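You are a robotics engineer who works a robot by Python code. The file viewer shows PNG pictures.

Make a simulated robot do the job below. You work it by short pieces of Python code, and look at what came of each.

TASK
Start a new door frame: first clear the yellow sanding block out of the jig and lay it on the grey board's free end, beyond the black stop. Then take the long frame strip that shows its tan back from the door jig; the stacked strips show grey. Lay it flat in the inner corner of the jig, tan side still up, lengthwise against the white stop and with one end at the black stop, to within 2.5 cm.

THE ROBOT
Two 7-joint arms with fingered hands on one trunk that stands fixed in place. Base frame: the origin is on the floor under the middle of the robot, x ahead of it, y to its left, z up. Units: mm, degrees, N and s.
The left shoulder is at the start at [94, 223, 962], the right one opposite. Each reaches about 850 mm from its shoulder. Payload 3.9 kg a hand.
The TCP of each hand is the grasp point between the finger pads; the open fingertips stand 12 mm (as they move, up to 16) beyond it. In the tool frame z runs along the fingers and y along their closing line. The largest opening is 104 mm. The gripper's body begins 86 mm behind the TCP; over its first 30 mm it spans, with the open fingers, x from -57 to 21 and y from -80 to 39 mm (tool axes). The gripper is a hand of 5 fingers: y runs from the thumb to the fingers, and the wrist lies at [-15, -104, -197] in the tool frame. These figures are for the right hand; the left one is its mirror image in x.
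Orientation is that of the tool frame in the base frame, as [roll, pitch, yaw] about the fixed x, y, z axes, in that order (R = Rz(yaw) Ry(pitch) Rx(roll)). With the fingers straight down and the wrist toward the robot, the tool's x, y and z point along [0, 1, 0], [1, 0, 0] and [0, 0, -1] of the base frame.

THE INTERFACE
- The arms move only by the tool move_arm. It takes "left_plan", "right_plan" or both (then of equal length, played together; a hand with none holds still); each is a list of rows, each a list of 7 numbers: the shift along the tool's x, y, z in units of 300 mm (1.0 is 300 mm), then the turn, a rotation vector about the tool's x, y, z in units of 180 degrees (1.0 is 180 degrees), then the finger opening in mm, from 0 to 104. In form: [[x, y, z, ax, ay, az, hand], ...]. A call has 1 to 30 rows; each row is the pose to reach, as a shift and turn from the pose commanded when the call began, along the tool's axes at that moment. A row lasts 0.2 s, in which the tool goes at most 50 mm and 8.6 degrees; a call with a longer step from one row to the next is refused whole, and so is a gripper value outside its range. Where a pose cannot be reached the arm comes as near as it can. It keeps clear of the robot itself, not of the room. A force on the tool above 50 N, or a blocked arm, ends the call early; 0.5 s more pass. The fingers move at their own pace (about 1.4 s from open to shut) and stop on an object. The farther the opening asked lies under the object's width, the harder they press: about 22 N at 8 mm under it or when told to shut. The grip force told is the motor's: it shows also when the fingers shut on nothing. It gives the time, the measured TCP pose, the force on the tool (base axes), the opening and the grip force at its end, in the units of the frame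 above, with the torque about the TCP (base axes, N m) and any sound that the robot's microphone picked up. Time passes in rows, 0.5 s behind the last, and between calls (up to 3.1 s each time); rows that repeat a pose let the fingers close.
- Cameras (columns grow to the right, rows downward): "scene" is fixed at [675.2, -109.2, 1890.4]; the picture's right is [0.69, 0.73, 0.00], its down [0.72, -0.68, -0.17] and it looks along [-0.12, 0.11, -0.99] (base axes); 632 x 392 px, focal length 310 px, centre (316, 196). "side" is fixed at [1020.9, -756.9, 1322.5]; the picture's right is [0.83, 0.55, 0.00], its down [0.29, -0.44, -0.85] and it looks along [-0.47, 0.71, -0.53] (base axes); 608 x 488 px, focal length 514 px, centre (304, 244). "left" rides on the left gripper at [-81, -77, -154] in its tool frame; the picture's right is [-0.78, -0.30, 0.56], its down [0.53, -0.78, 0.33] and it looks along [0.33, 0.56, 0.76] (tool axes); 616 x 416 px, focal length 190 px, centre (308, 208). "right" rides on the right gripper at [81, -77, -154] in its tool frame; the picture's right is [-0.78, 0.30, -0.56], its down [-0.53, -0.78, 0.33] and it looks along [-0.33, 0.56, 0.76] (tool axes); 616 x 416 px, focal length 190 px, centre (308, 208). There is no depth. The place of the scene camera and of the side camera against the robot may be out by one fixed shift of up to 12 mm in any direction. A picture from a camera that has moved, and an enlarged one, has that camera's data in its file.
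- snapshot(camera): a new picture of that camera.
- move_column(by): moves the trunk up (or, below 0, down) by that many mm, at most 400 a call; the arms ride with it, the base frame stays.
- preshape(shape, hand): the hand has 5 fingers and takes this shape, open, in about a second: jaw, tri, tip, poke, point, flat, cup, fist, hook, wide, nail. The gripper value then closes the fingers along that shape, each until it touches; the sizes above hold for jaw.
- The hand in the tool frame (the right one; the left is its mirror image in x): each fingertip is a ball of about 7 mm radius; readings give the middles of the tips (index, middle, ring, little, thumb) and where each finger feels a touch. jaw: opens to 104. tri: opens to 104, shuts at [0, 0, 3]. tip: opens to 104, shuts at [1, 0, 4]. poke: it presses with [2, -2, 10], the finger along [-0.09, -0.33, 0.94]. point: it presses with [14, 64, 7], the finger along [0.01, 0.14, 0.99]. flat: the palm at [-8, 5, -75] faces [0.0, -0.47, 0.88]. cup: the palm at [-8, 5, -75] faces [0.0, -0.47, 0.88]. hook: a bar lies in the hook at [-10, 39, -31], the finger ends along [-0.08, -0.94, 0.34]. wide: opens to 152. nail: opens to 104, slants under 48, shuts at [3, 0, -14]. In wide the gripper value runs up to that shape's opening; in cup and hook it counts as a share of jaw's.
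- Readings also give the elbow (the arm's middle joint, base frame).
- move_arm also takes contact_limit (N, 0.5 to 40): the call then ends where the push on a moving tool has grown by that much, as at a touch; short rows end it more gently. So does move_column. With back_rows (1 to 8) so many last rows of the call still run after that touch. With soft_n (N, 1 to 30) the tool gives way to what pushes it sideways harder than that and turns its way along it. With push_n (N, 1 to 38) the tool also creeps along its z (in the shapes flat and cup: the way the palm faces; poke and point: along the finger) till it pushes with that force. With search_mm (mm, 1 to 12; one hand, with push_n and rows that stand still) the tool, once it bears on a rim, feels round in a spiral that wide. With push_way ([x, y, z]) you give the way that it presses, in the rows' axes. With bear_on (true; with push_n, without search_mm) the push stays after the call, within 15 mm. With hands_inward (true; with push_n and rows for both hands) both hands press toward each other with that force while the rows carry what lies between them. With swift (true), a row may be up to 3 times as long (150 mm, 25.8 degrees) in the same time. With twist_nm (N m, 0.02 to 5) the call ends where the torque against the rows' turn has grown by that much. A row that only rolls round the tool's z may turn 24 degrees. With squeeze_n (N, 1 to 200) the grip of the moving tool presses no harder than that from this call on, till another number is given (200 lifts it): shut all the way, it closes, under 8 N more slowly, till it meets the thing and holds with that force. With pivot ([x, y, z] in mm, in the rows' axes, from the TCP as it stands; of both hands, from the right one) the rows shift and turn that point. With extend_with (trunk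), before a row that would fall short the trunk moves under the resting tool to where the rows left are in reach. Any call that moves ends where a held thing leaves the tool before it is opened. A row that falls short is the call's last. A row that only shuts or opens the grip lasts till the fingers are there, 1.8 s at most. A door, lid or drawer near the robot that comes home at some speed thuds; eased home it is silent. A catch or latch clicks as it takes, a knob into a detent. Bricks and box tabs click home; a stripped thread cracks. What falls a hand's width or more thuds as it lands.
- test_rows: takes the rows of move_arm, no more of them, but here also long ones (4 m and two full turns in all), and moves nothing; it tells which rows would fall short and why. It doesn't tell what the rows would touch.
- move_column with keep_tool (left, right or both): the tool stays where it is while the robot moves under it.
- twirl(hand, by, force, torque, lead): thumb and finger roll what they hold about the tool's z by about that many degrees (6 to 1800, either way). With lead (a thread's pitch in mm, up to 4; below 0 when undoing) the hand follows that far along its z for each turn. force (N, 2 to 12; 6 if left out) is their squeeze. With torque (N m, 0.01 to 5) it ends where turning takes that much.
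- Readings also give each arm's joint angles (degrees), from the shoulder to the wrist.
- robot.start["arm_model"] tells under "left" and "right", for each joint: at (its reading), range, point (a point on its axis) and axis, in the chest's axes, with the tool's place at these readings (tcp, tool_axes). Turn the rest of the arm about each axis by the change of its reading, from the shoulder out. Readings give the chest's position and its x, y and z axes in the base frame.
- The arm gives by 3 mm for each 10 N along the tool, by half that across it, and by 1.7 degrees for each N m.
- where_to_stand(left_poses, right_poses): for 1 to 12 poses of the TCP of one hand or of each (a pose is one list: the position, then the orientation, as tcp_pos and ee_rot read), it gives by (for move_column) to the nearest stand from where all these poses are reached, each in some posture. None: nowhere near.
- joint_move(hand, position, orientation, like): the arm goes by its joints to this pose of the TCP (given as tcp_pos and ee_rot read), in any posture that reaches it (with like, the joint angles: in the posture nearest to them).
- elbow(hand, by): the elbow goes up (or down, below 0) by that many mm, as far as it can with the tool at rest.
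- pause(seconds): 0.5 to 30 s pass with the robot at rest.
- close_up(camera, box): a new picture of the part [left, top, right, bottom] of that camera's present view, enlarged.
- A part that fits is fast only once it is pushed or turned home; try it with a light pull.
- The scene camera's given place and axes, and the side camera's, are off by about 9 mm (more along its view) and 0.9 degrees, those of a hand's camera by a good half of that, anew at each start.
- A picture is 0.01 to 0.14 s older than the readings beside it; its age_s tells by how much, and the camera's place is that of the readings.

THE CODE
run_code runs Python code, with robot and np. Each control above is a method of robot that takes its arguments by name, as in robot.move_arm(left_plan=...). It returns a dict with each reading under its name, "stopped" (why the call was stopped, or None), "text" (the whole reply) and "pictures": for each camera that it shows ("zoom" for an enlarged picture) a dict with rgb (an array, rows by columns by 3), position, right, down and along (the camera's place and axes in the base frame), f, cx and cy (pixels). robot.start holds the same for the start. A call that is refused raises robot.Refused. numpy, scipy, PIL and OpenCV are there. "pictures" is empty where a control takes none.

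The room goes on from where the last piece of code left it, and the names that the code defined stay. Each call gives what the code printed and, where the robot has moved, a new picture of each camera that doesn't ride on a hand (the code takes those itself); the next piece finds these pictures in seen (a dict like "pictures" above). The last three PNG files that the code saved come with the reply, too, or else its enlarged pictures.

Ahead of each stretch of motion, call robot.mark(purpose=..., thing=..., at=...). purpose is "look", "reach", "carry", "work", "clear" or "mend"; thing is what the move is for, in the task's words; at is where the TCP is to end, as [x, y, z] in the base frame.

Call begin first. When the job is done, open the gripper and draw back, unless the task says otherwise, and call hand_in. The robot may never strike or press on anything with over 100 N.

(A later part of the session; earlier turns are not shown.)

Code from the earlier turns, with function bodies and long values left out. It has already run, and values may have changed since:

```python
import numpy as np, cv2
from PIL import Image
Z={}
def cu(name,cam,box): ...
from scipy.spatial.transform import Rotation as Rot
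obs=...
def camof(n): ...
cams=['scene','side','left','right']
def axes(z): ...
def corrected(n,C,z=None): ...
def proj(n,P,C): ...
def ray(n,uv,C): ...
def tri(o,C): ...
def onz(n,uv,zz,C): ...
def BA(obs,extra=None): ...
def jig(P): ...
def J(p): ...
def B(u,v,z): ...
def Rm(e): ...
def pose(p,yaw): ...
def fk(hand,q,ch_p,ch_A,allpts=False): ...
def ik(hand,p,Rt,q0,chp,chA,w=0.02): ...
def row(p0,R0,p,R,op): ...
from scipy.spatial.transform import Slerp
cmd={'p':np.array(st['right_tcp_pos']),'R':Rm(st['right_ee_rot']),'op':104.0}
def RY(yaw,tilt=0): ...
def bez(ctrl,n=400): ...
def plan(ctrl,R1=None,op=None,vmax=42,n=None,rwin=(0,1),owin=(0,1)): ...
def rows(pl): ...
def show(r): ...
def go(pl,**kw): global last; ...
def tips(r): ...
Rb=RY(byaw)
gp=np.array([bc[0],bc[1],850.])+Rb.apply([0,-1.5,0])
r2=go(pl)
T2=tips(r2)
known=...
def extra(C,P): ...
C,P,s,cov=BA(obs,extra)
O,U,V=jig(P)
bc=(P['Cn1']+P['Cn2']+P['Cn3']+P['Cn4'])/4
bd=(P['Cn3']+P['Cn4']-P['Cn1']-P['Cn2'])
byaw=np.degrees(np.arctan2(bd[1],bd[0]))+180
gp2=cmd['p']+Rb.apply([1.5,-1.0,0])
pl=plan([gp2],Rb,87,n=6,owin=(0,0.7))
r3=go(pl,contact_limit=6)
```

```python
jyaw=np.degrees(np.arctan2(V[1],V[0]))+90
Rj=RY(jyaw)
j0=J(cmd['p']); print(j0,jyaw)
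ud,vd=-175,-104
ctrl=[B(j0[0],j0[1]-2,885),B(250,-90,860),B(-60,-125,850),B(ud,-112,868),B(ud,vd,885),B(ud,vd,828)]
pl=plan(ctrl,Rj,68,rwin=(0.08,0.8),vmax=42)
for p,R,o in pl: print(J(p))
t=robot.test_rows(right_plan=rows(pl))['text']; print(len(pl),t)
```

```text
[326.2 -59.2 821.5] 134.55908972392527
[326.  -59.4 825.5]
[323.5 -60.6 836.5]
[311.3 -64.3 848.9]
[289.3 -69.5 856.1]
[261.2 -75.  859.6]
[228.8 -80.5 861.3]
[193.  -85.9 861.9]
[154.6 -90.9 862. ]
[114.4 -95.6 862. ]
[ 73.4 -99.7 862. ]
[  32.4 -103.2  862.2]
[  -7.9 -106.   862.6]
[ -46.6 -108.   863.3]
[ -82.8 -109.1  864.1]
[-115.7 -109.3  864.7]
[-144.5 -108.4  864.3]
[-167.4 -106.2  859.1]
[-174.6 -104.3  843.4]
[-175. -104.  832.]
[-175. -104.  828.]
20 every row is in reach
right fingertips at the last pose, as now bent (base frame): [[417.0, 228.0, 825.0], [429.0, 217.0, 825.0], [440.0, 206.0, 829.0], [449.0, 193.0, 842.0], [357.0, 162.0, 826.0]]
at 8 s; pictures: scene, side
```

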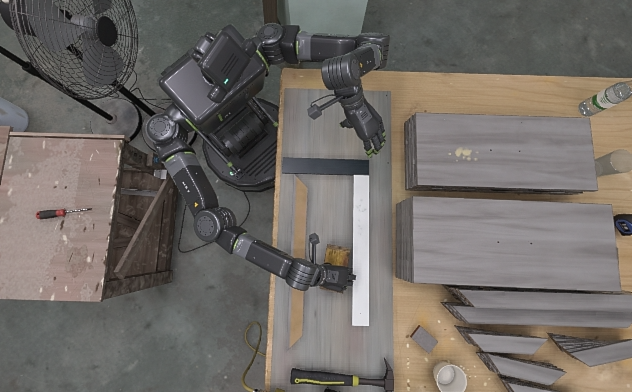

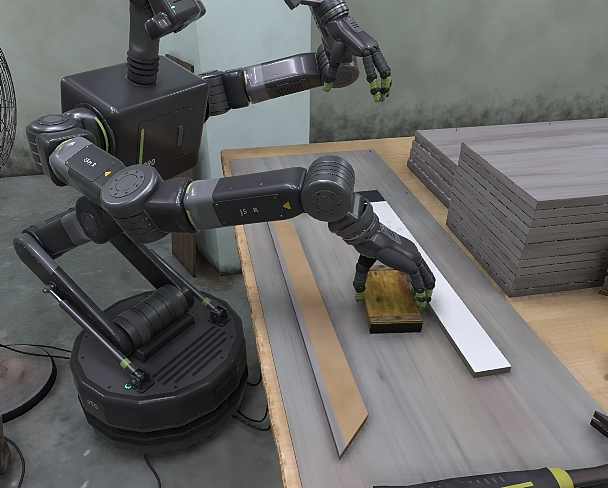

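```python
robot.mark(purpose='carry',thing='yellow sanding block',at=[float(x) for x in B(ud,vd,822)])
r5=go(pl)
if not r5['stopped'] and r5['right_opening']>70:
    r6=go(plan([B(ud,vd,818.5)],n=4),contact_limit=4)
cu('R5_blk','right',[170,150,400,340])
cu('sd5','side',[220,90,400,234])
```

```text
stopped None
t 13.6
left_tcp_pos [531.6, 165.9, 1042.2]
left_ft_force [0.3, -0.1, 0.0]
right_tcp_pos [390.6, 192.4, 828.5]
right_ee_rot [-179.8, 0.1, 134.4]
right_ft_force [-0.1, -0.6, -2.1]
right_wrist_torque [-0.04, 0.0, 0.01]
right_opening 74.5
right_grip_force 18.5
right_shape jaw
right_fingertips [[6.1, 45.9, 3.5], [-9.9, 44.4, 3.9], [-26.5, 44.6, 0.1], [-42.0, 42.3, -13.0], [-0.2, -43.1, 3.6]]
right_touch [[5.1, 40.3, 4.0], [-10.0, 40.4, 3.6], [-27.3, 40.3, 0.1], None, [0.1, -40.2, 3.0]]
right_joint angles [118.9, -3.7, -86.4, 107.0, 67.1, -75.6, 71.3]
right_elbow [412.5, -183.6, 1024.6]
right joints allow a turn about the tool's z of [50.0, -80.0]
trunk travel left (down, up) [-100.0, 291.0]
chest position [59.7, 1.0, 971.7]
chest axes [[0.9537, -0.0005, -0.3007], [0.0, 1.0, -0.0015], [0.3007, 0.0015, 0.9537]]
jig [-174.5 -103.9  828.5]
stopped stopped in row 4 (right hand): the force on the tool changed by as much as was asked; the commanded pose now lies on the row's line, as far along as the tool got
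t 14.9
left_tcp_pos [531.8, 166.1, 1042.0]
left_ft_force [-1.2, -0.5, -0.5]
right_tcp_pos [391.0, 192.9, 823.4]
right_ee_rot [-179.8, 0.1, 134.4]
right_ft_force [0.2, -0.4, -1.1]
right_wrist_torque [0.02, 0.02, 0.0]
right_opening 73.5
right_grip_force 17.3
right_shape jaw
right_fingertips [[5.2, 45.8, 3.6], [-11.4, 44.9, 3.2], [-26.5, 44.6, 0.1], [-42.0, 42.3, -13.0], [0.4, -43.7, 2.4]]
right_touch [[5.3, 40.8, 4.0], [-10.8, 39.9, 3.7], [-27.2, 40.0, 1.0], None, [0.8, -39.5, 3.0]]
right_joint angles [118.3, -3.8, -86.8, 106.9, 66.5, -75.4, 71.3]
right_elbow [412.9, -181.6, 1024.0]
right joints allow a turn about the tool's z of [50.0, -80.0]
trunk travel left (down, up) [-99.0, 293.0]
chest position [59.8, 1.0, 971.6]
chest axes [[0.9537, -0.0005, -0.3008], [0.0, 1.0, -0.0016], [0.3008, 0.0015, 0.9537]]
stopped in row 4 (right hand) the force on the tool changed by as much as was asked; the commanded pose now lies on the row's line, as far along as the tool got
jig [-174.5 -103.2  823.4]
R5_blk 416.4 358.4 127.0 (416, 616, 3)
sd5 1735.5 283.7 521.0 (488, 608, 3)
at 15 s; pictures: scene, side, 219_zoom.png, 220_zoom.png
```

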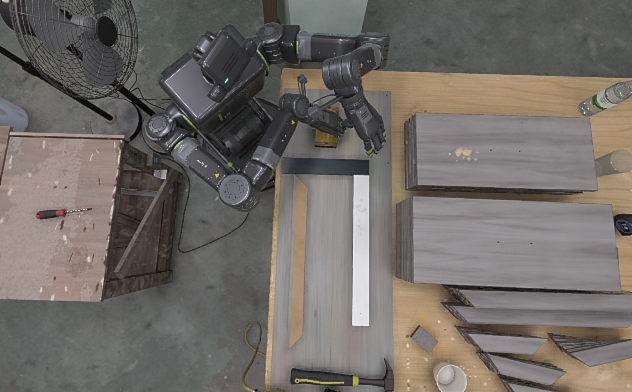

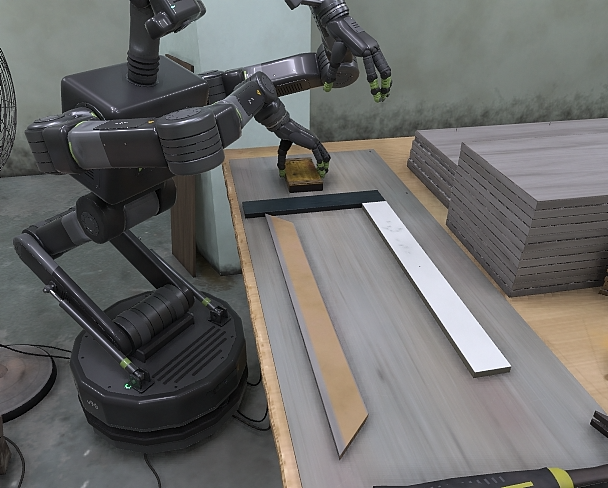

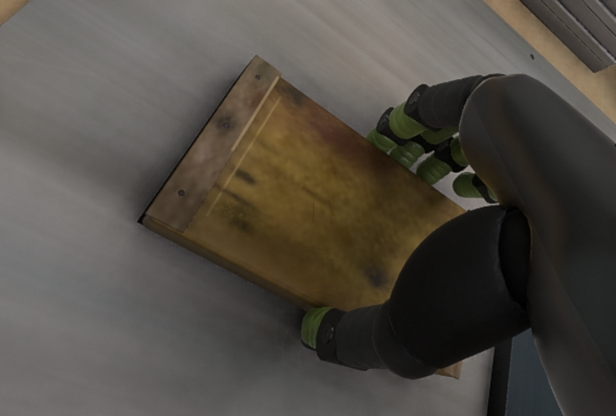

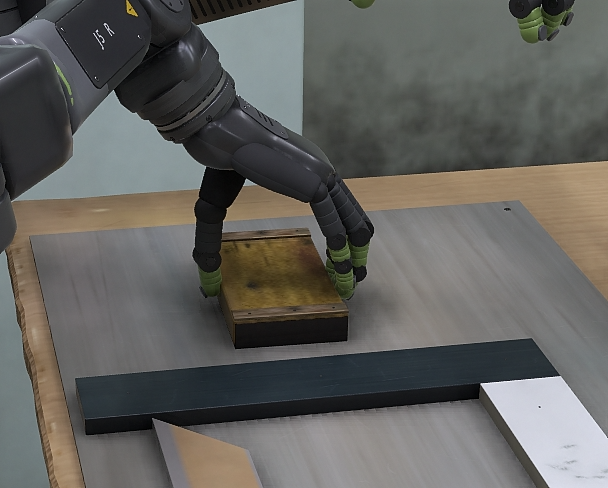

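```python
p=cmd['p'].copy()
robot.mark(purpose='clear',thing='yellow sanding block',at=[float(p[0]),float(p[1]),848.])
pl=[(p,Rj,96.)]+[(p+[0,0,dz],Rj,96.) for dz in (5,15,25)]
r7=go(pl)
us,vs=294.,-187.5
ctrl=[B(-170,-106,868),B(-60,-130,868),B(200,-187,880),B(us,vs,885),B(us,vs,842)]
pl=plan(ctrl,Rj,72,owin=(0.25,0.7),vmax=44)
for p_,R_,o in pl: print(J(p_),o)
t=robot.test_rows(right_plan=rows(pl))['text']; print(t)
if t.startswith('every') and not r7['stopped']:
    robot.mark(purpose='reach',thing='long frame strip with the tan back',at=[float(x) for x in B(us,vs,817)])
    r8=go(pl); print([J(t) for t in tips(r8)])
    Z['R6']=robot.snapshot(camera='right')['pictures']['right']
    Image.fromarray(Z['R6']['rgb']).resize((1232,832),Image.LANCZOS).save('r6.png')
```

```text
stopped None
t 16.9
left_tcp_pos [531.6, 166.0, 1042.1]
left_ft_force [0.1, 0.2, 0.2]
right_tcp_pos [389.1, 193.4, 847.9]
right_ee_rot [179.8, 0.0, 134.4]
right_ft_force [0.6, -0.9, -0.9]
right_wrist_torque [0.05, -0.01, 0.01]
right_opening 96.5
right_grip_force 0.0
right_shape jaw
right_fingertips [[6.7, 54.4, 3.2], [-11.3, 55.4, 3.7], [-27.9, 54.8, -0.4], [-42.6, 54.8, -17.4], [-0.2, -56.2, 3.0]]
right_joint angles [124.2, -3.5, -86.2, 106.3, 71.6, -73.7, 71.4]
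right_elbow [407.6, -181.6, 1052.5]
right joints allow a turn about the tool's z of [40.0, -70.0]
trunk travel left (down, up) [-99.0, 293.0]
chest position [60.0, 2.2, 969.5]
chest axes [[0.9525, -0.0005, -0.3045], [0.0, 1.0, -0.0015], [0.3045, 0.0015, 0.9525]]
jig [-176.2 -104.2  847.9]
[-171.7 -104.2  852.2] 96.0
[-159.1 -107.4  857.1] 96.0
[-138.3 -112.2  860.9] 96.0
[-110.7 -118.3  863.9] 96.0
[ -77.7 -125.3  866.4] 96.0
[ -40.6 -133.   868.6] 94.09213650858267
[  -0.4 -141.1  870.6] 89.65221521134404
[  41.6 -149.3  872.2] 85.01689395481375
[  84.3 -157.2  873.4] 80.31643937851956
[ 126.5 -164.7  874.2] 75.68111812198929
[ 167.  -171.5  874.3] 72.0
[ 204.5 -177.3  873.4] 72.0
[ 237.9 -182.   871. ] 72.0
[ 265.7 -185.3  866.4] 72.0
[ 285.6 -187.1  858. ] 72.0
[ 293.5 -187.5  846.9] 72.0
[ 294.  -187.5  842. ] 72.0
every row is in reach
right fingertips at the last pose, as now bent (base frame): [[694.0, -156.0, 838.0], [706.0, -168.0, 838.0], [718.0, -180.0, 842.0], [728.0, -191.0, 860.0], [619.0, -238.0, 838.0]]
stopped None
t 21.3
left_tcp_pos [531.5, 164.6, 1043.1]
left_ft_force [0.6, 0.0, 1.2]
right_tcp_pos [657.9, -198.8, 840.8]
right_ee_rot [179.7, -0.1, 134.4]
right_ft_force [-0.3, -0.2, 0.8]
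right_wrist_torque [0.0, -0.03, 0.01]
right_opening 73.6
right_grip_force 0.1
right_shape jaw
right_fingertips [[5.7, 43.4, 3.2], [-10.5, 42.8, 4.0], [-27.2, 44.4, 0.1], [-42.4, 44.3, -12.9], [0.2, -42.7, 3.4]]
right_joint angles [111.5, 45.1, -81.7, 80.9, 96.7, -64.6, -9.1]
right_elbow [337.0, -442.4, 979.9]
right joints allow a turn about the tool's z of [160.0, -70.0]
trunk travel left (down, up) [-99.0, 293.0]
chest position [61.0, -0.5, 971.1]
chest axes [[0.9531, 0.0001, -0.3027], [0.0, 1.0, 0.0003], [0.3027, -0.0003, 0.9531]]
jig [ 291.8 -187.9  840.8]
[array([ 286.3, -144.5,  837.8]), array([ 302.4, -145.1,  837. ]), array([ 319.2, -143.6,  840.9]), array([ 334.4, -143.8,  853.9]), array([ 291.5, -230.6,  837.2])]
at 21 s; pictures: scene, side, r6.png
```

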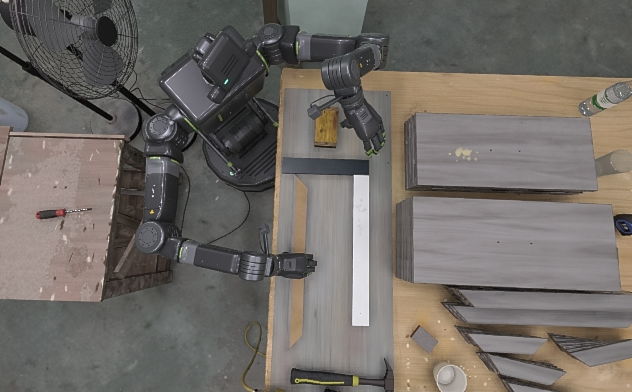

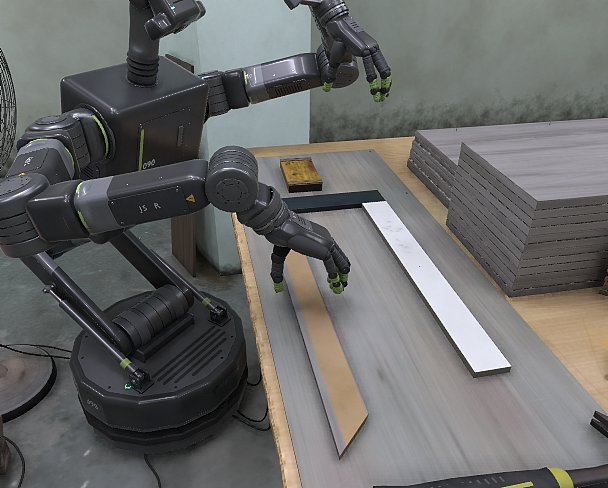

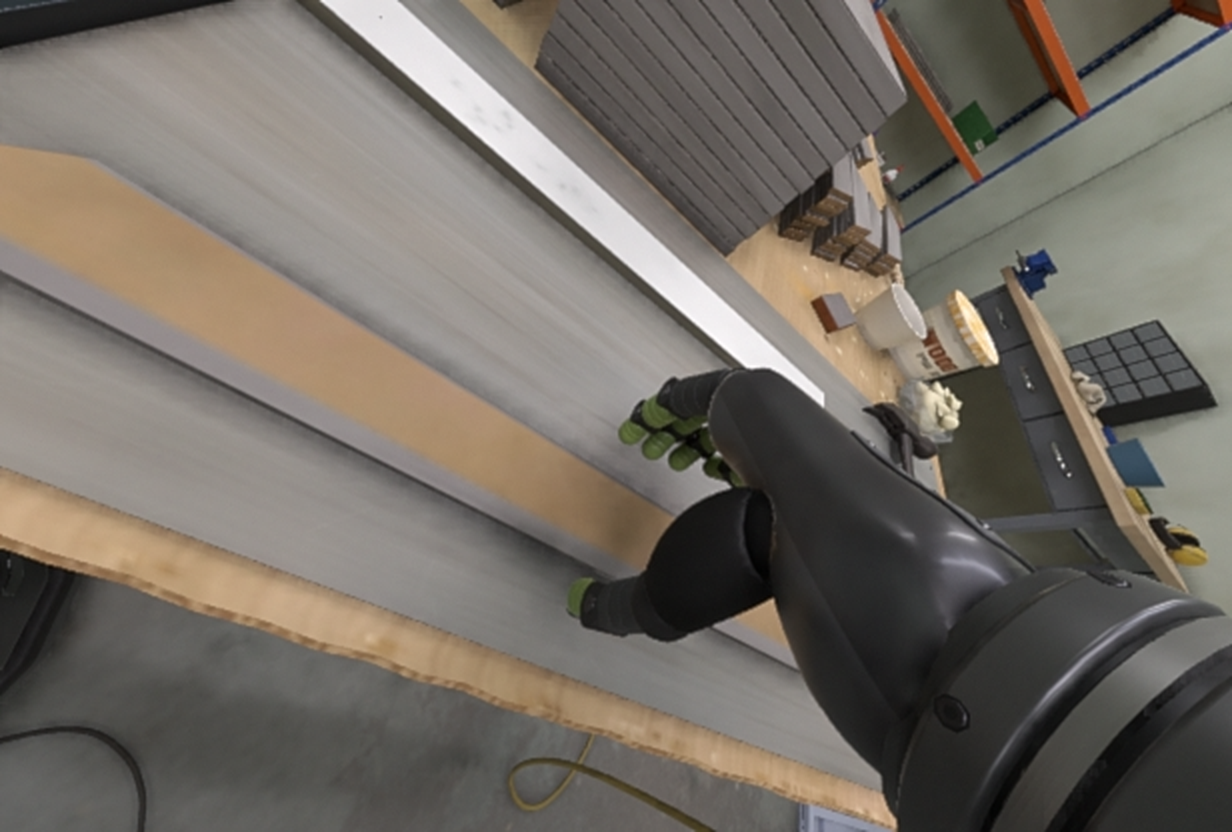

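```python
z=cu('R6_z','right',[200,170,400,320])
for uv in [(97,160),(400,345),(660,510),(0,269),(590,562)]:
    print(uv,J(onz('R6',(uv[0]/2,uv[1]/2),812.6,C)))
img=z['rgb'].copy()
for v,col in ((-162.2,(255,0,0)),(-212.9,(0,0,255))):
    for u in range(150,420,10):
        q=proj('R6_z',B(u,v,812.6),C); cv2.circle(img,(int(round(q[0])),int(round(q[1]))),1,col,-1)
for t in tips(r8):
    q=proj('R6_z',t,C); cv2.circle(img,(int(round(q[0])),int(round(q[1]))),2,(255,255,0),-1)
Image.fromarray(img).resize((1232,832),Image.LANCZOS).save('r6z.png')
a=cu('sd6a','side',[296,385,397,466]); b=cu('sd6b','side',[230,175,331,256])
Image.fromarray(np.hstack([a['rgb'],b['rgb']])).save('two.png')
```

```text
R6_z 527.4 330.2 105.4 (416, 616, 3)
(97, 160) [  50.6 -161.   812.6]
(400, 345) [ 168.2 -160.5  812.6]
(660, 510) [ 337.8 -163.4  812.6]
(0, 269) [  69.1 -212.   812.6]
(590, 562) [ 302.9 -210.4  812.6]
sd6a 3093.0 48.2 -848.6 (488, 608, 3)
sd6b 3093.0 445.5 415.6 (488, 608, 3)
at 21 s; pictures: r6z.png, two.png
```

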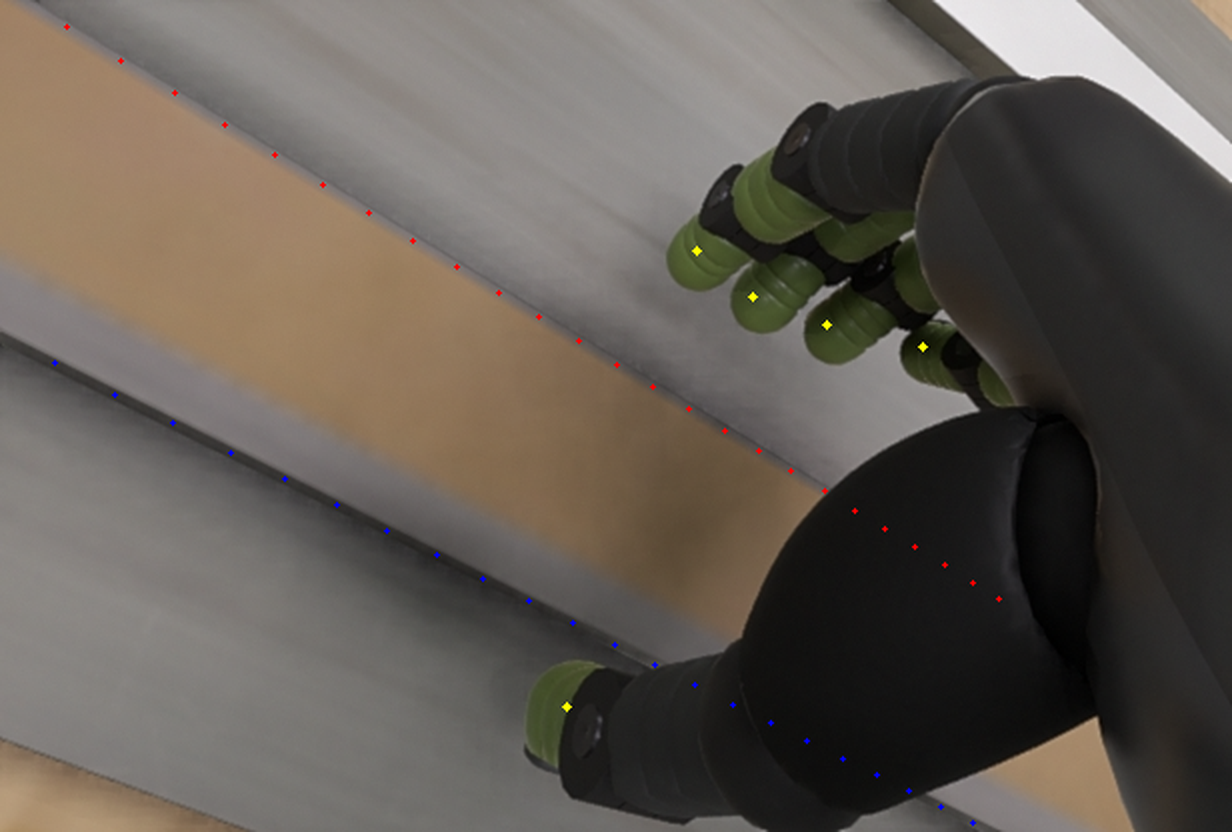

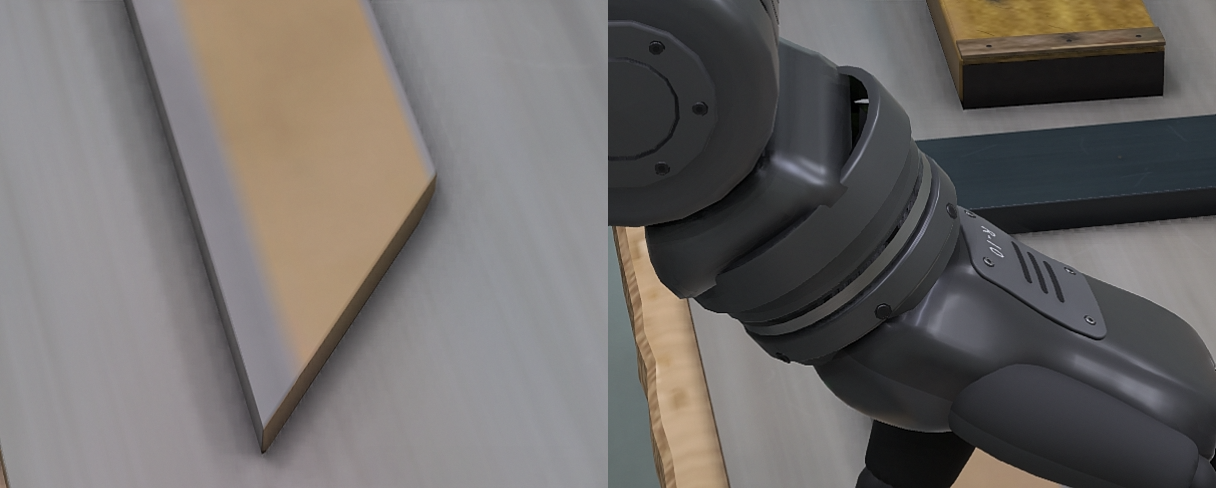

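```python
cmd['p']=np.array(r8['right_tcp_pos']); cmd['R']=Rm(r8['right_ee_rot'])
tgt=B(294.5,-186.7,811.5)
pl=[]
for z_,f,o in ((836,0.3,70),(831,0.6,67),(826,0.9,65),(821.5,1,64),(818.5,1,64),(816.5,1,64),(815,1,64),(813.5,1,64),(812,1,64),(810.5,1,64)):
    p=cmd['p']+(tgt-cmd['p'])*f; p[2]=z_
    pl.append((p,Slerp([0,1],Rot.concatenate([cmd['R'],Rj]))(f),float(o)))
robot.mark(purpose='reach',thing='long frame strip with the tan back',at=[float(x) for x in B(294.5,-186.7,815)])
r9=go(pl,contact_limit=3); print([J(t) for t in tips(r9)])
cmd['op']=64.
cu('R7_z','right',[230,180,400,320]); cu('sd7','side',[265,250,366,331])
```

```text
stopped stopped in row 10 (right hand): the force on the tool changed by as much as was asked; the commanded pose now lies on the row's line, as far along as the tool got
t 23.7
left_tcp_pos [531.6, 164.6, 1042.9]
left_ft_force [0.4, -0.2, 0.1]
right_tcp_pos [661.1, -199.2, 816.1]
right_ee_rot [179.6, 0.0, 135.0]
right_ft_force [0.5, 1.0, 0.5]
right_wrist_torque [0.06, -0.04, 0.02]
right_opening 64.5
right_grip_force 0.0
right_shape jaw
right_fingertips [[6.0, 38.9, 4.2], [-11.0, 38.5, 4.2], [-26.9, 39.8, 0.0], [-42.7, 42.0, -12.1], [-0.4, -39.5, 2.9]]
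right_touch [None, [-8.1, 38.6, 12.4], None, None, None]
right_joint angles [108.6, 45.2, -81.6, 80.7, 95.7, -62.4, -10.6]
right_elbow [339.6, -439.7, 968.9]
right joints allow a turn about the tool's z of [160.0, -70.0]
trunk travel left (down, up) [-98.0, 293.0]
chest position [60.9, -0.5, 971.0]
chest axes [[0.9531, 0.0001, -0.3026], [0.0, 1.0, 0.0003], [0.3026, -0.0003, 0.9531]]
stopped in row 10 (right hand) the force on the tool changed by as much as was asked; the commanded pose now lies on the row's line, as far along as the tool got
jig [ 294.4 -185.9  816.1]
[array([ 288.1, -147. ,  812.2]), array([ 305.1, -147.3,  812.2]), array([ 321. , -145.9,  816.4]), array([ 336.7, -143.7,  828.5]), array([ 295.1, -225.4,  812.9])]
R7_z 565.1 287.2 83.2 (416, 616, 3)
sd7 3093.0 234.8 -35.9 (488, 608, 3)
at 24 s; pictures: scene, side, 231_zoom.png, 232_zoom.png
```

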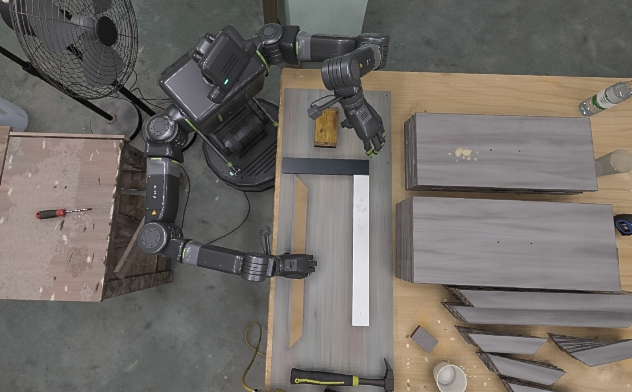

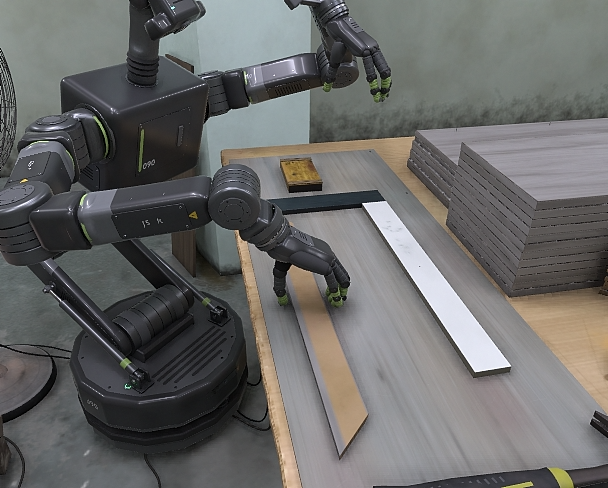

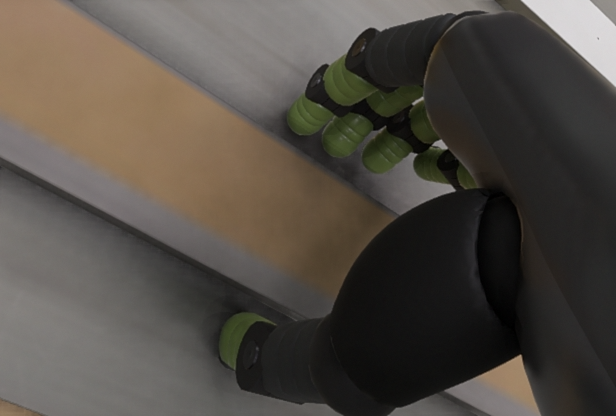

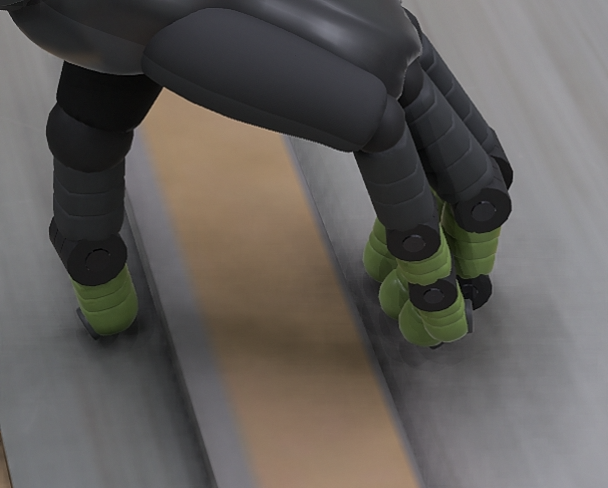

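```python
robot.mark(purpose='reach',thing='long frame strip with the tan back',at=[float(x) for x in cmd['p']])
r10=go([(cmd['p']+[0,0,-0.7],cmd['R'],38.)],squeeze_n=16); print([J(t) for t in tips(r10)])
cu('R8_z','right',[230,180,400,320]); cu('sd8','side',[265,250,366,331])
```

```text
stopped None
t 24.8
left_tcp_pos [531.4, 164.7, 1043.0]
left_ft_force [-0.2, -0.4, 0.6]
right_tcp_pos [662.5, -198.0, 816.5]
right_ee_rot [-180.0, -0.1, 135.0]
right_ft_force [0.7, 1.2, 2.7]
right_wrist_torque [-0.02, 0.01, 0.04]
right_opening 44.9
right_grip_force 16.5
right_shape jaw
right_fingertips [[6.1, 29.8, 4.2], [-10.5, 29.7, 3.4], [-27.7, 29.6, 0.4], [-41.8, 28.4, -12.3], [1.0, -29.7, 2.8]]
right_touch [[5.1, 25.8, 3.9], [-11.3, 25.9, 4.2], [-27.9, 25.2, 2.7], None, [1.4, -26.9, 3.5]]
right_joint angles [108.7, 44.9, -81.6, 80.3, 95.8, -62.7, -10.7]
right_elbow [341.5, -441.1, 966.1]
right joints allow a turn about the tool's z of [160.0, -70.0]
trunk travel left (down, up) [-98.0, 293.0]
chest position [60.7, -0.4, 971.1]
chest axes [[0.9532, 0.0001, -0.3024], [0.0, 1.0, 0.0002], [0.3024, -0.0002, 0.9532]]
jig [ 294.5 -184.1  816.5]
[array([ 288.2, -154.3,  812.3]), array([ 304.8, -154.3,  813.1]), array([ 322. , -154.2,  816.1]), array([ 336.1, -155.3,  828.7]), array([ 293.7, -213.8,  813.7])]
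R8_z 565.1 287.2 83.2 (416, 616, 3)
sd8 3093.0 234.8 -35.9 (488, 608, 3)
at 25 s; pictures: scene, side, 235_zoom.png, 236_zoom.png
```

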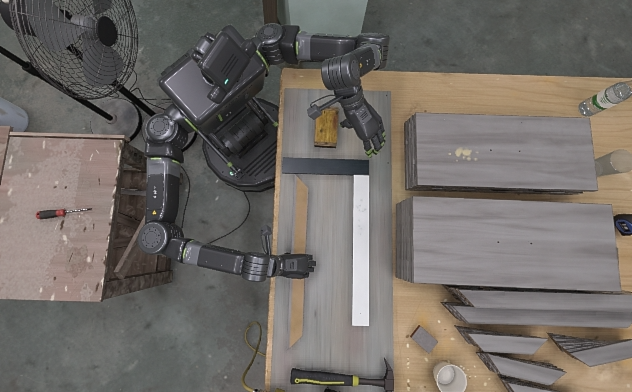

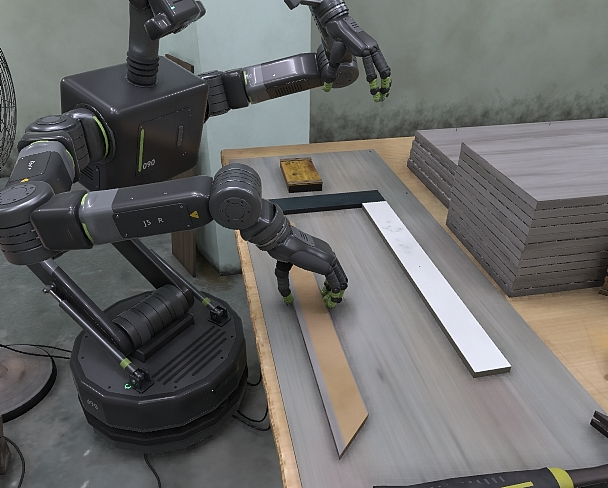

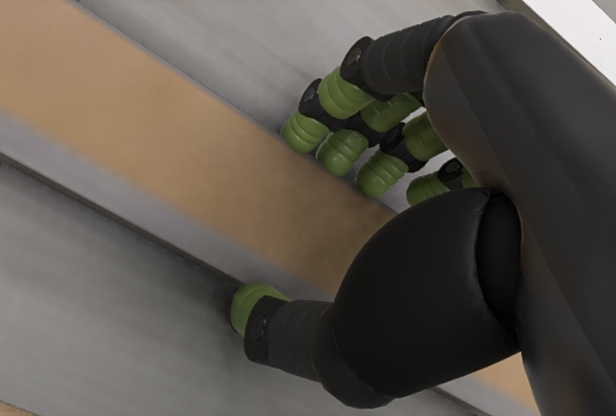

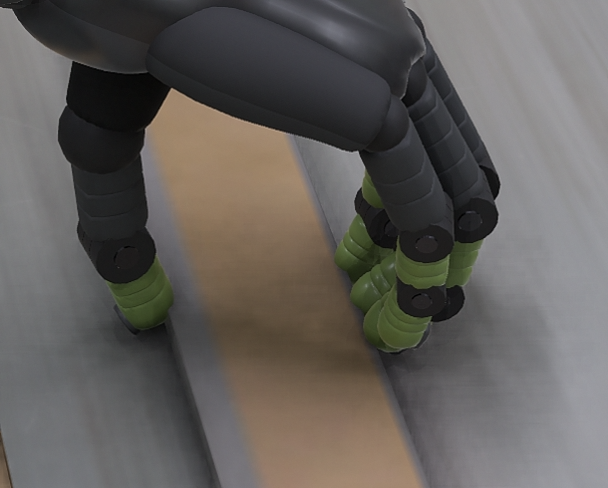

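```python
j0=J(cmd['p']); print(j0)
ctrl=[B(j0[0]+2,j0[1],850),B(j0[0]+6,-120,838),B(j0[0]+5,-52,846),B(j0[0]+5,-52,823)]
pl=plan(ctrl,cmd['R'],38.,n=11)
for p_,R_,o in pl: print(J(p_),o)
t=robot.test_rows(right_plan=rows(pl))['text']; print(t)
if t.startswith('every'):
    robot.mark(purpose='carry',thing='long frame strip with the tan back',at=[float(x) for x in B(j0[0],-52,816)])
    r11=go(pl); print([J(t) for t in tips(r11)])
    cu('R9_z','right',[230,160,400,310]); cu('sd9a','side',[320,180,421,261]); cu('sd9b','side',[430,345,531,426])
```

```text
[ 294.4 -185.9  815.4]
[ 294.6 -185.6  818.9] 38.0
[ 295.4 -181.5  827.5] 38.0
[ 296.5 -169.2  835. ] 38.0
[ 297.5 -151.8  838.8] 38.0
[ 298.3 -131.9  840.4] 38.0
[ 298.9 -111.2  840.6] 38.0
[299.3 -91.2 839.5] 38.0
[299.4 -73.5 837.2] 38.0
[299.4 -59.6 832.9] 38.0
[299.4 -52.7 826.5] 38.0
[299.4 -52.  823. ] 38.0
every row is in reach
right fingertips at the last pose, as now bent (base frame): [[778.0, -84.0, 818.0], [790.0, -96.0, 818.0], [802.0, -109.0, 822.0], [810.0, -120.0, 834.0], [740.0, -131.0, 819.0]]
stopped None
t 27.5
left_tcp_pos [532.4, 166.6, 1043.0]
left_ft_force [0.4, 0.0, -1.0]
right_tcp_pos [762.1, -108.9, 822.3]
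right_ee_rot [-179.8, 0.1, 135.0]
right_ft_force [0.0, -0.8, -0.7]
right_wrist_torque [-0.01, -0.04, -0.02]
right_opening 44.8
right_grip_force 15.9
right_shape jaw
right_fingertips [[5.9, 29.8, 4.0], [-10.5, 29.7, 3.4], [-28.1, 27.5, 0.6], [-42.0, 27.6, -11.9], [1.0, -29.7, 2.8]]
right_touch [[6.6, 25.6, 3.5], [-11.4, 24.8, 3.7], [-26.7, 25.6, 3.5], None, [0.2, -25.9, 3.8]]
right_joint angles [109.8, 16.5, -78.7, 41.1, 95.9, -65.1, -22.8]
right_elbow [412.6, -298.6, 977.5]
right joints allow a turn about the tool's z of [100.0, -10.0]
trunk travel left (down, up) [-98.0, 293.0]
chest position [61.4, -0.7, 969.9]
chest axes [[0.9529, -0.0001, -0.3034], [0.0, 1.0, -0.0003], [0.3034, 0.0003, 0.9529]]
jig [300.9 -50.6 822.3]
[array([294.8, -20.8, 818.2]), array([311.2, -20.8, 818.8]), array([328.8, -22.9, 821.7]), array([342.7, -22.6, 834.2]), array([300.1, -80.3, 819.6])]
R9_z 527.4 288.6 133.1 (416, 616, 3)
sd9a 3093.0 -96.3 385.5 (488, 608, 3)
sd9b 3093.0 -758.5 -607.8 (488, 608, 3)
at 27 s; pictures: scene, side, 240_zoom.png, 241_zoom.png, 242_zoom.png
```

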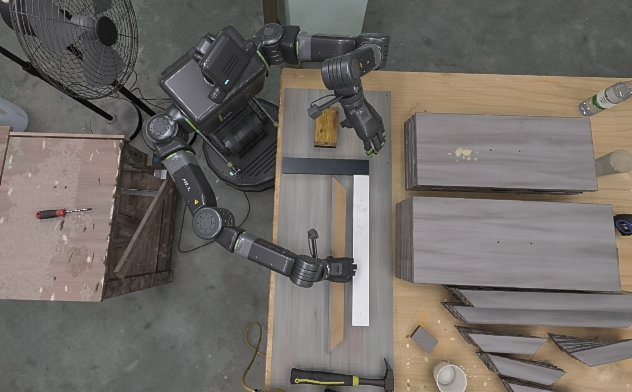

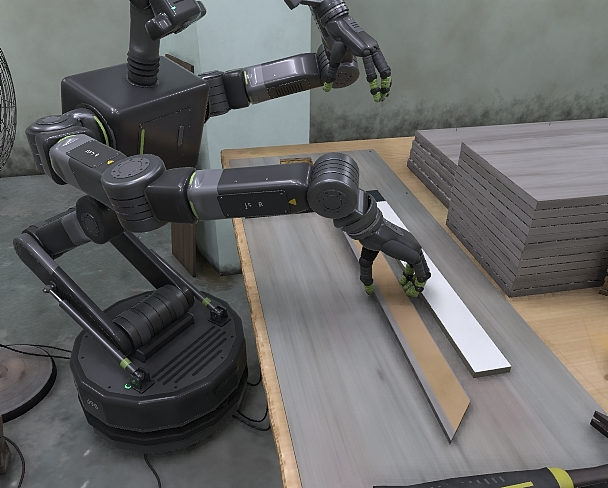

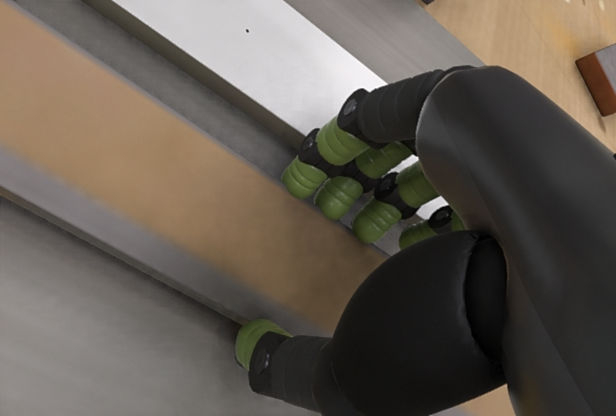

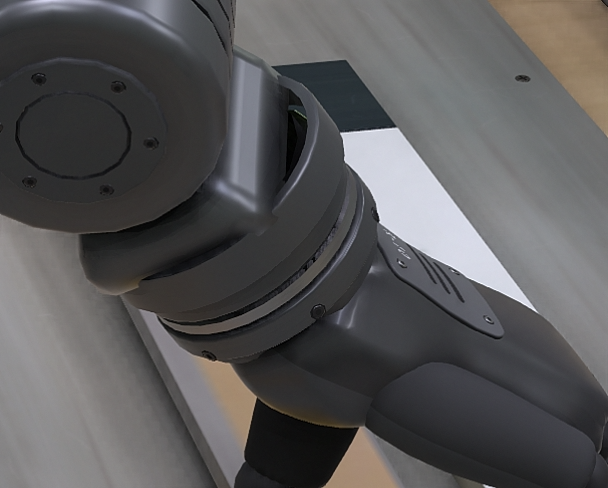

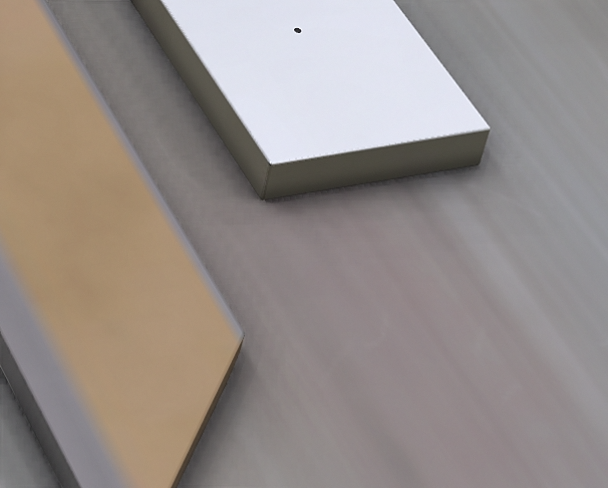

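```python
cu('sc9a','scene',[300,155,405,220]); cu('sc9b','scene',[300,300,405,365]); cu('L9','left',[340,170,494,274])
```

```text
sc9a 1863.6 96.3 247.2 (392, 632, 3)
sc9b 1863.6 96.3 -625.6 (392, 632, 3)
L9 760.7 -128.0 152.0 (416, 616, 3)
at 27 s; pictures: 244_zoom.png, 245_zoom.png, 246_zoom.png
```

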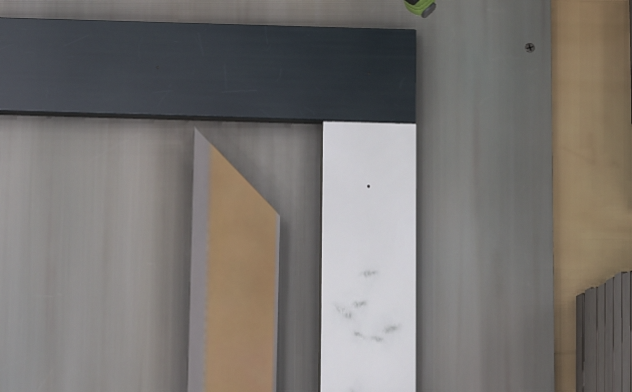

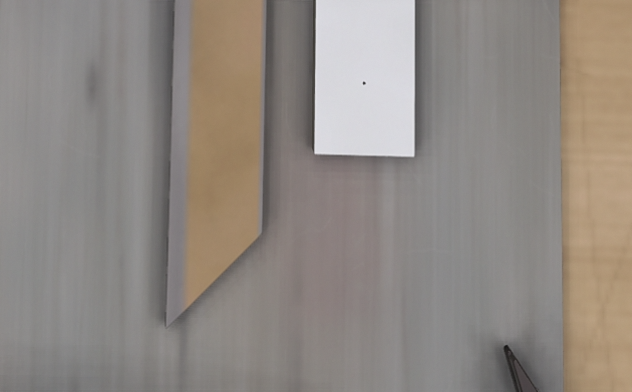

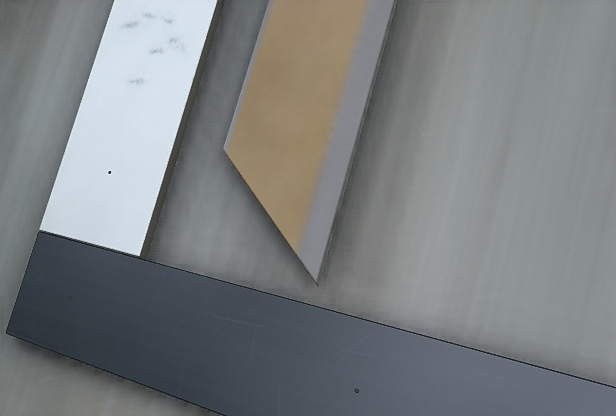

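```python
print('S1',J(tri({'sc9a':(195,127),'L9':(318,282)},C)),'S2',J(tri({'sc9a':(280,214),'L9':(224,150)},C)),'S3',J(tri({'sc9b':(262,234),'sd9b':(243,335)},C)))
print('chk',J(tri({'sc9a':(368,186),'L9':(109,172)},C)))
Z['sd9']=seen['side']
print('S4',J(tri({'sc9b':(166,326),'sd9':(449.5,440)},C)))
print('stop edge',J(onz('sc9a',(195,117),815.3,C)),J(onz('L9',(310,304),815.3,C)))
# thumb push test
for tl in (16,-16):
    Rt=RY(jyaw,tl); print(tl,Rt.apply([0,1,0]),Rt.apply([0,0,1]))
```

```text
S1 [  6.5 -75.9 821.5] S2 [ 56.8 -25.4 821.9] S3 [548.4 -28.2 814.1]
chk [ 37.2  27.  815.5]
S4 [597.2 -79.5 812.9]
stop edge [ -0.9 -75.7 815.3] [ -2.5 -74.3 815.3]
16 [ 0.7  0.7 -0.3] [-0.2 -0.2 -1. ]
-16 [0.7 0.7 0.3] [ 0.2  0.2 -1. ]
at 27 s; pictures: none, as the robot has not moved
```

```python
p=cmd['p'].copy(); Rs=Rot.from_euler('z',0.3,degrees=True)*cmd['R']
pl=[(p+du*U+np.array([0,0,dz]),Rs,38.) for du,dz in ((-2.5,-2.5),(-5,-4.5),(-7,-5.7),(-8.5,-6.5),(-10,-7.3),(-11,-8))]
robot.mark(purpose='carry',thing='long frame strip with the tan back',at=[float(x) for x in pl[3][0]])
r12=go(pl,contact_limit=4); print([J(t) for t in tips(r12)])
cu('sc10a','scene',[300,155,405,220]); cu('L10','left',[340,170,494,274]); cu('sd10','side',[350,250,451,331])
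```

```text
stopped stopped in row 6 (right hand): the force on the tool changed by as much as was asked; the commanded pose now lies on the row's line, as far along as the tool got
t 29.2
left_tcp_pos [532.5, 166.6, 1042.8]
left_ft_force [0.3, 0.0, 0.0]
right_tcp_pos [755.9, -103.5, 816.7]
right_ee_rot [-179.8, 0.1, 134.9]
right_ft_force [-0.7, -0.9, -0.7]
right_wrist_torque [-0.05, -0.07, -0.04]
right_opening 44.1
right_grip_force 15.8
right_shape jaw
right_fingertips [[5.9, 29.8, 4.0], [-10.5, 29.7, 3.4], [-27.3, 27.4, 0.0], [-42.0, 27.6, -11.9], [1.0, -29.7, 2.8]]
right_touch [[6.8, 26.0, 3.7], [-11.4, 26.6, 4.0], [-28.4, 26.5, 4.5], None, [-0.1, -26.5, 4.3]]
right_joint angles [110.4, 18.1, -81.8, 45.2, 97.3, -63.1, -20.0]
right_elbow [408.8, -306.2, 973.7]
right joints allow a turn about the tool's z of [100.0, -10.0]
trunk travel left (down, up) [-98.0, 293.0]
chest position [61.6, 1.0, 967.8]
chest axes [[0.952, -0.0001, -0.306], [0.0, 1.0, -0.0003], [0.306, 0.0003, 0.952]]
stopped in row 6 (right hand) the force on the tool changed by as much as was asked; the commanded pose now lies on the row's line, as far along as the tool got
jig [292.7 -51.2 816.7]
[array([286.6, -21.5, 812.6]), array([303. , -21.5, 813.2]), array([319.8, -23.6, 816.7]), array([334.5, -23.3, 828.6]), array([291.9, -80.9, 814. ])]
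sc10a 1863.6 96.3 247.2 (392, 632, 3)
L10 760.7 -128.0 152.0 (416, 616, 3)
sd10 3093.0 -276.9 -35.9 (488, 608, 3)
at 29 s; pictures: scene, side, 248_zoom.png, 249_zoom.png, 250_zoom.png
```

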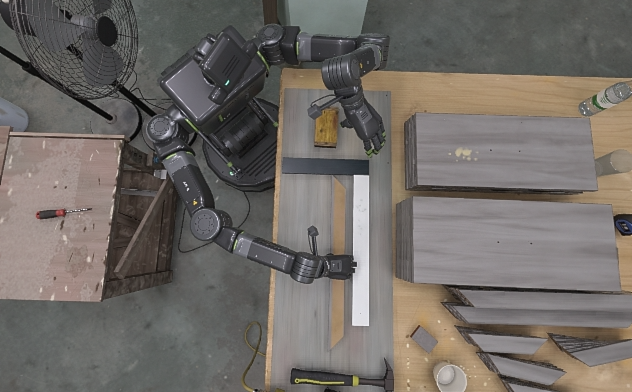

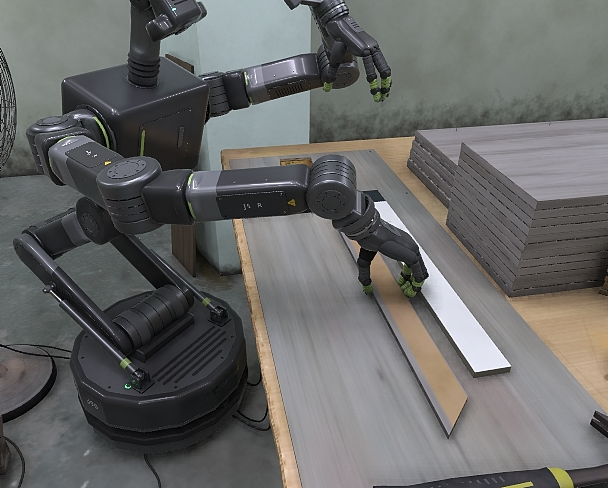

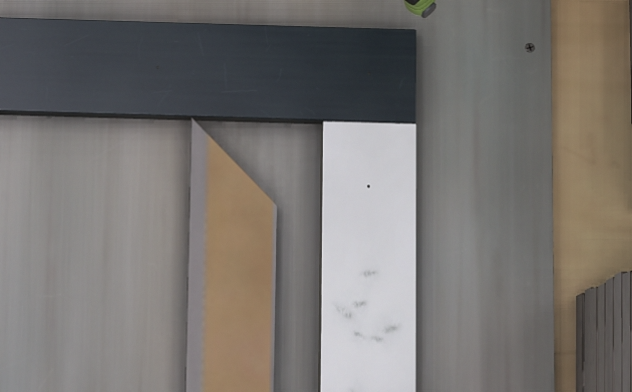

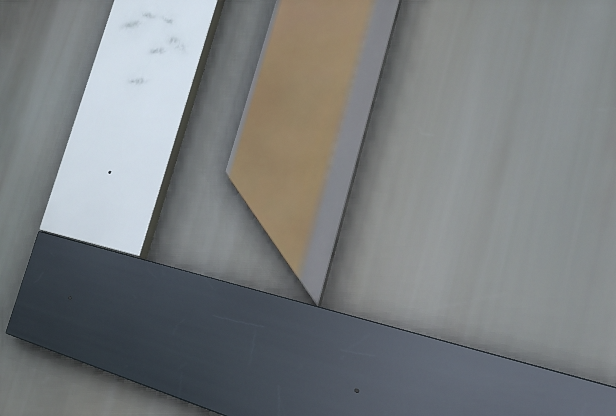

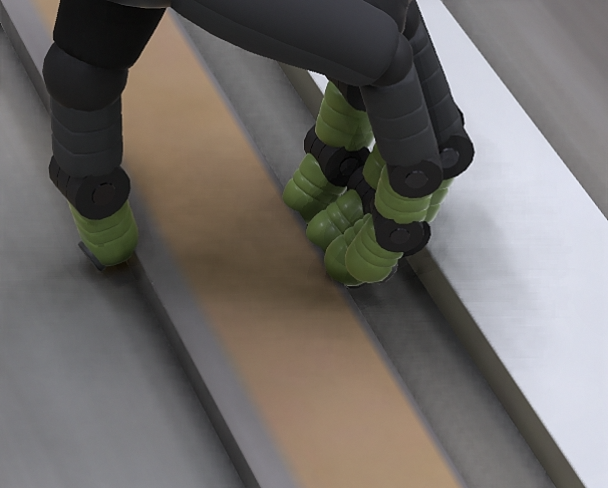

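```python
Rc=cmd['R']; pc=cmd['p'].copy(); uth=J(pc)[0]
def thumbpose(v,z,tilt,op,u=None):
    R=Rc*Rot.from_rotvec([np.radians(tilt),0,0]); th=np.array([0.3,-(op/2+7.3),3.0])
    return (B(uth if u is None else u,v,z)-R.apply(th),R,float(op))
pl=[(pc,Rc,56.),thumbpose(-87.5,813.8,-4,59),thumbpose(-88,813.8,-10,63),thumbpose(-88,813.8,-15,66)]
push=[thumbpose(v,813.5,-15,66) for v in (-84,-79,-74,-69,-65,-62,-59.5,-57.5,-55.5,-53.5,-51.5)]
t=robot.test_rows(right_plan=rows(pl+push))['text']; print(t)
if t.startswith('every'):
    robot.mark(purpose='work',thing='long frame strip with the tan back, pushed against the white stop',at=[float(x) for x in push[7][0]])
    r13=go(pl); tp=[J(t) for t in tips(r13)]; print(tp)
    if not r13['stopped'] and min(x[2] for x in tp[:3])>826 and tp[4][2]<815.5:
        r14=go(push,contact_limit=5); print([J(t) for t in tips(r14)])
    cu('sc11a','scene',[300,155,405,220]); cu('sc11b','scene',[300,300,405,365]); cu('sd11','side',[350,250,451,331])
```

```text
every row is in reach
right fingertips at the last pose, as now bent (base frame): [[799.0, -51.0, 830.0], [811.0, -64.0, 830.0], [821.0, -78.0, 834.0], [828.0, -91.0, 845.0], [762.0, -98.0, 815.0]]
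stopped None
t 31.3
left_tcp_pos [532.5, 166.4, 1042.8]
left_ft_force [-0.5, 0.1, 0.3]
right_tcp_pos [756.5, -102.9, 827.9]
right_ee_rot [165.3, 0.1, 134.9]
right_ft_force [0.4, 0.3, 1.2]
right_wrist_torque [0.01, 0.01, -0.02]
right_opening 67.1
right_grip_force 0.0
right_shape jaw
right_fingertips [[7.3, 40.0, 3.9], [-11.0, 40.4, 4.0], [-28.0, 41.6, 0.5], [-42.9, 42.1, -12.7], [-0.1, -40.4, 3.3]]
right_joint angles [105.2, 28.6, -77.3, 61.5, 95.8, -48.8, -17.0]
right_elbow [390.1, -362.5, 947.0]
right joints allow a turn about the tool's z of [120.0, -30.0]
trunk travel left (down, up) [-98.0, 293.0]
chest position [61.3, 0.8, 967.8]
chest axes [[0.9521, 0.0, -0.3056], [0.0, 1.0, -0.0001], [0.3056, 0.0001, 0.9521]]
jig [292.7 -50.4 827.9]
[array([285.1, -10.7, 834.3]), array([303.4, -10.2, 834.3]), array([320.4,  -9.8, 838. ]), array([335.3, -12.6, 850.9]), array([293. , -88.6, 814.5])]
stopped None
t 34.1
left_tcp_pos [532.1, 166.2, 1043.0]
left_ft_force [-0.9, -0.6, -0.5]
right_tcp_pos [781.8, -78.0, 827.1]
right_ee_rot [165.3, -0.1, 135.1]
right_ft_force [-3.7, -2.4, 3.3]
right_wrist_torque [-0.13, 0.14, -0.04]
right_opening 70.2
right_grip_force 0.1
right_shape jaw
right_fingertips [[7.3, 40.0, 3.9], [-11.0, 40.4, 4.0], [-28.0, 41.6, 0.5], [-42.9, 43.2, -11.2], [0.3, -43.3, 3.3]]
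right_touch [None, None, None, None, [1.1, -40.5, 5.9]]
right_joint angles [105.4, 20.5, -75.6, 49.8, 97.0, -49.7, -22.1]
right_elbow [409.5, -319.0, 950.8]
right joints allow a turn about the tool's z of [110.0, -20.0]
trunk travel left (down, up) [-98.0, 293.0]
chest position [59.5, 0.2, 969.0]
chest axes [[0.9524, -0.0002, -0.305], [0.0002, 1.0, 0.0], [0.305, -0.0001, 0.9524]]
jig [292.7 -14.9 827.1]
[array([285. ,  24.8, 833.5]), array([303.3,  25.3, 833.5]), array([320.3,  25.8, 837.1]), array([335.3,  24.5, 848.8]), array([292.8, -55.9, 812.9])]
sc11a 1863.6 96.3 247.2 (392, 632, 3)
sc11b 1863.6 96.3 -625.6 (392, 632, 3)
sd11 3093.0 -276.9 -35.9 (488, 608, 3)
at 34 s; pictures: scene, side, 255_zoom.png, 256_zoom.png, 257_zoom.png
```

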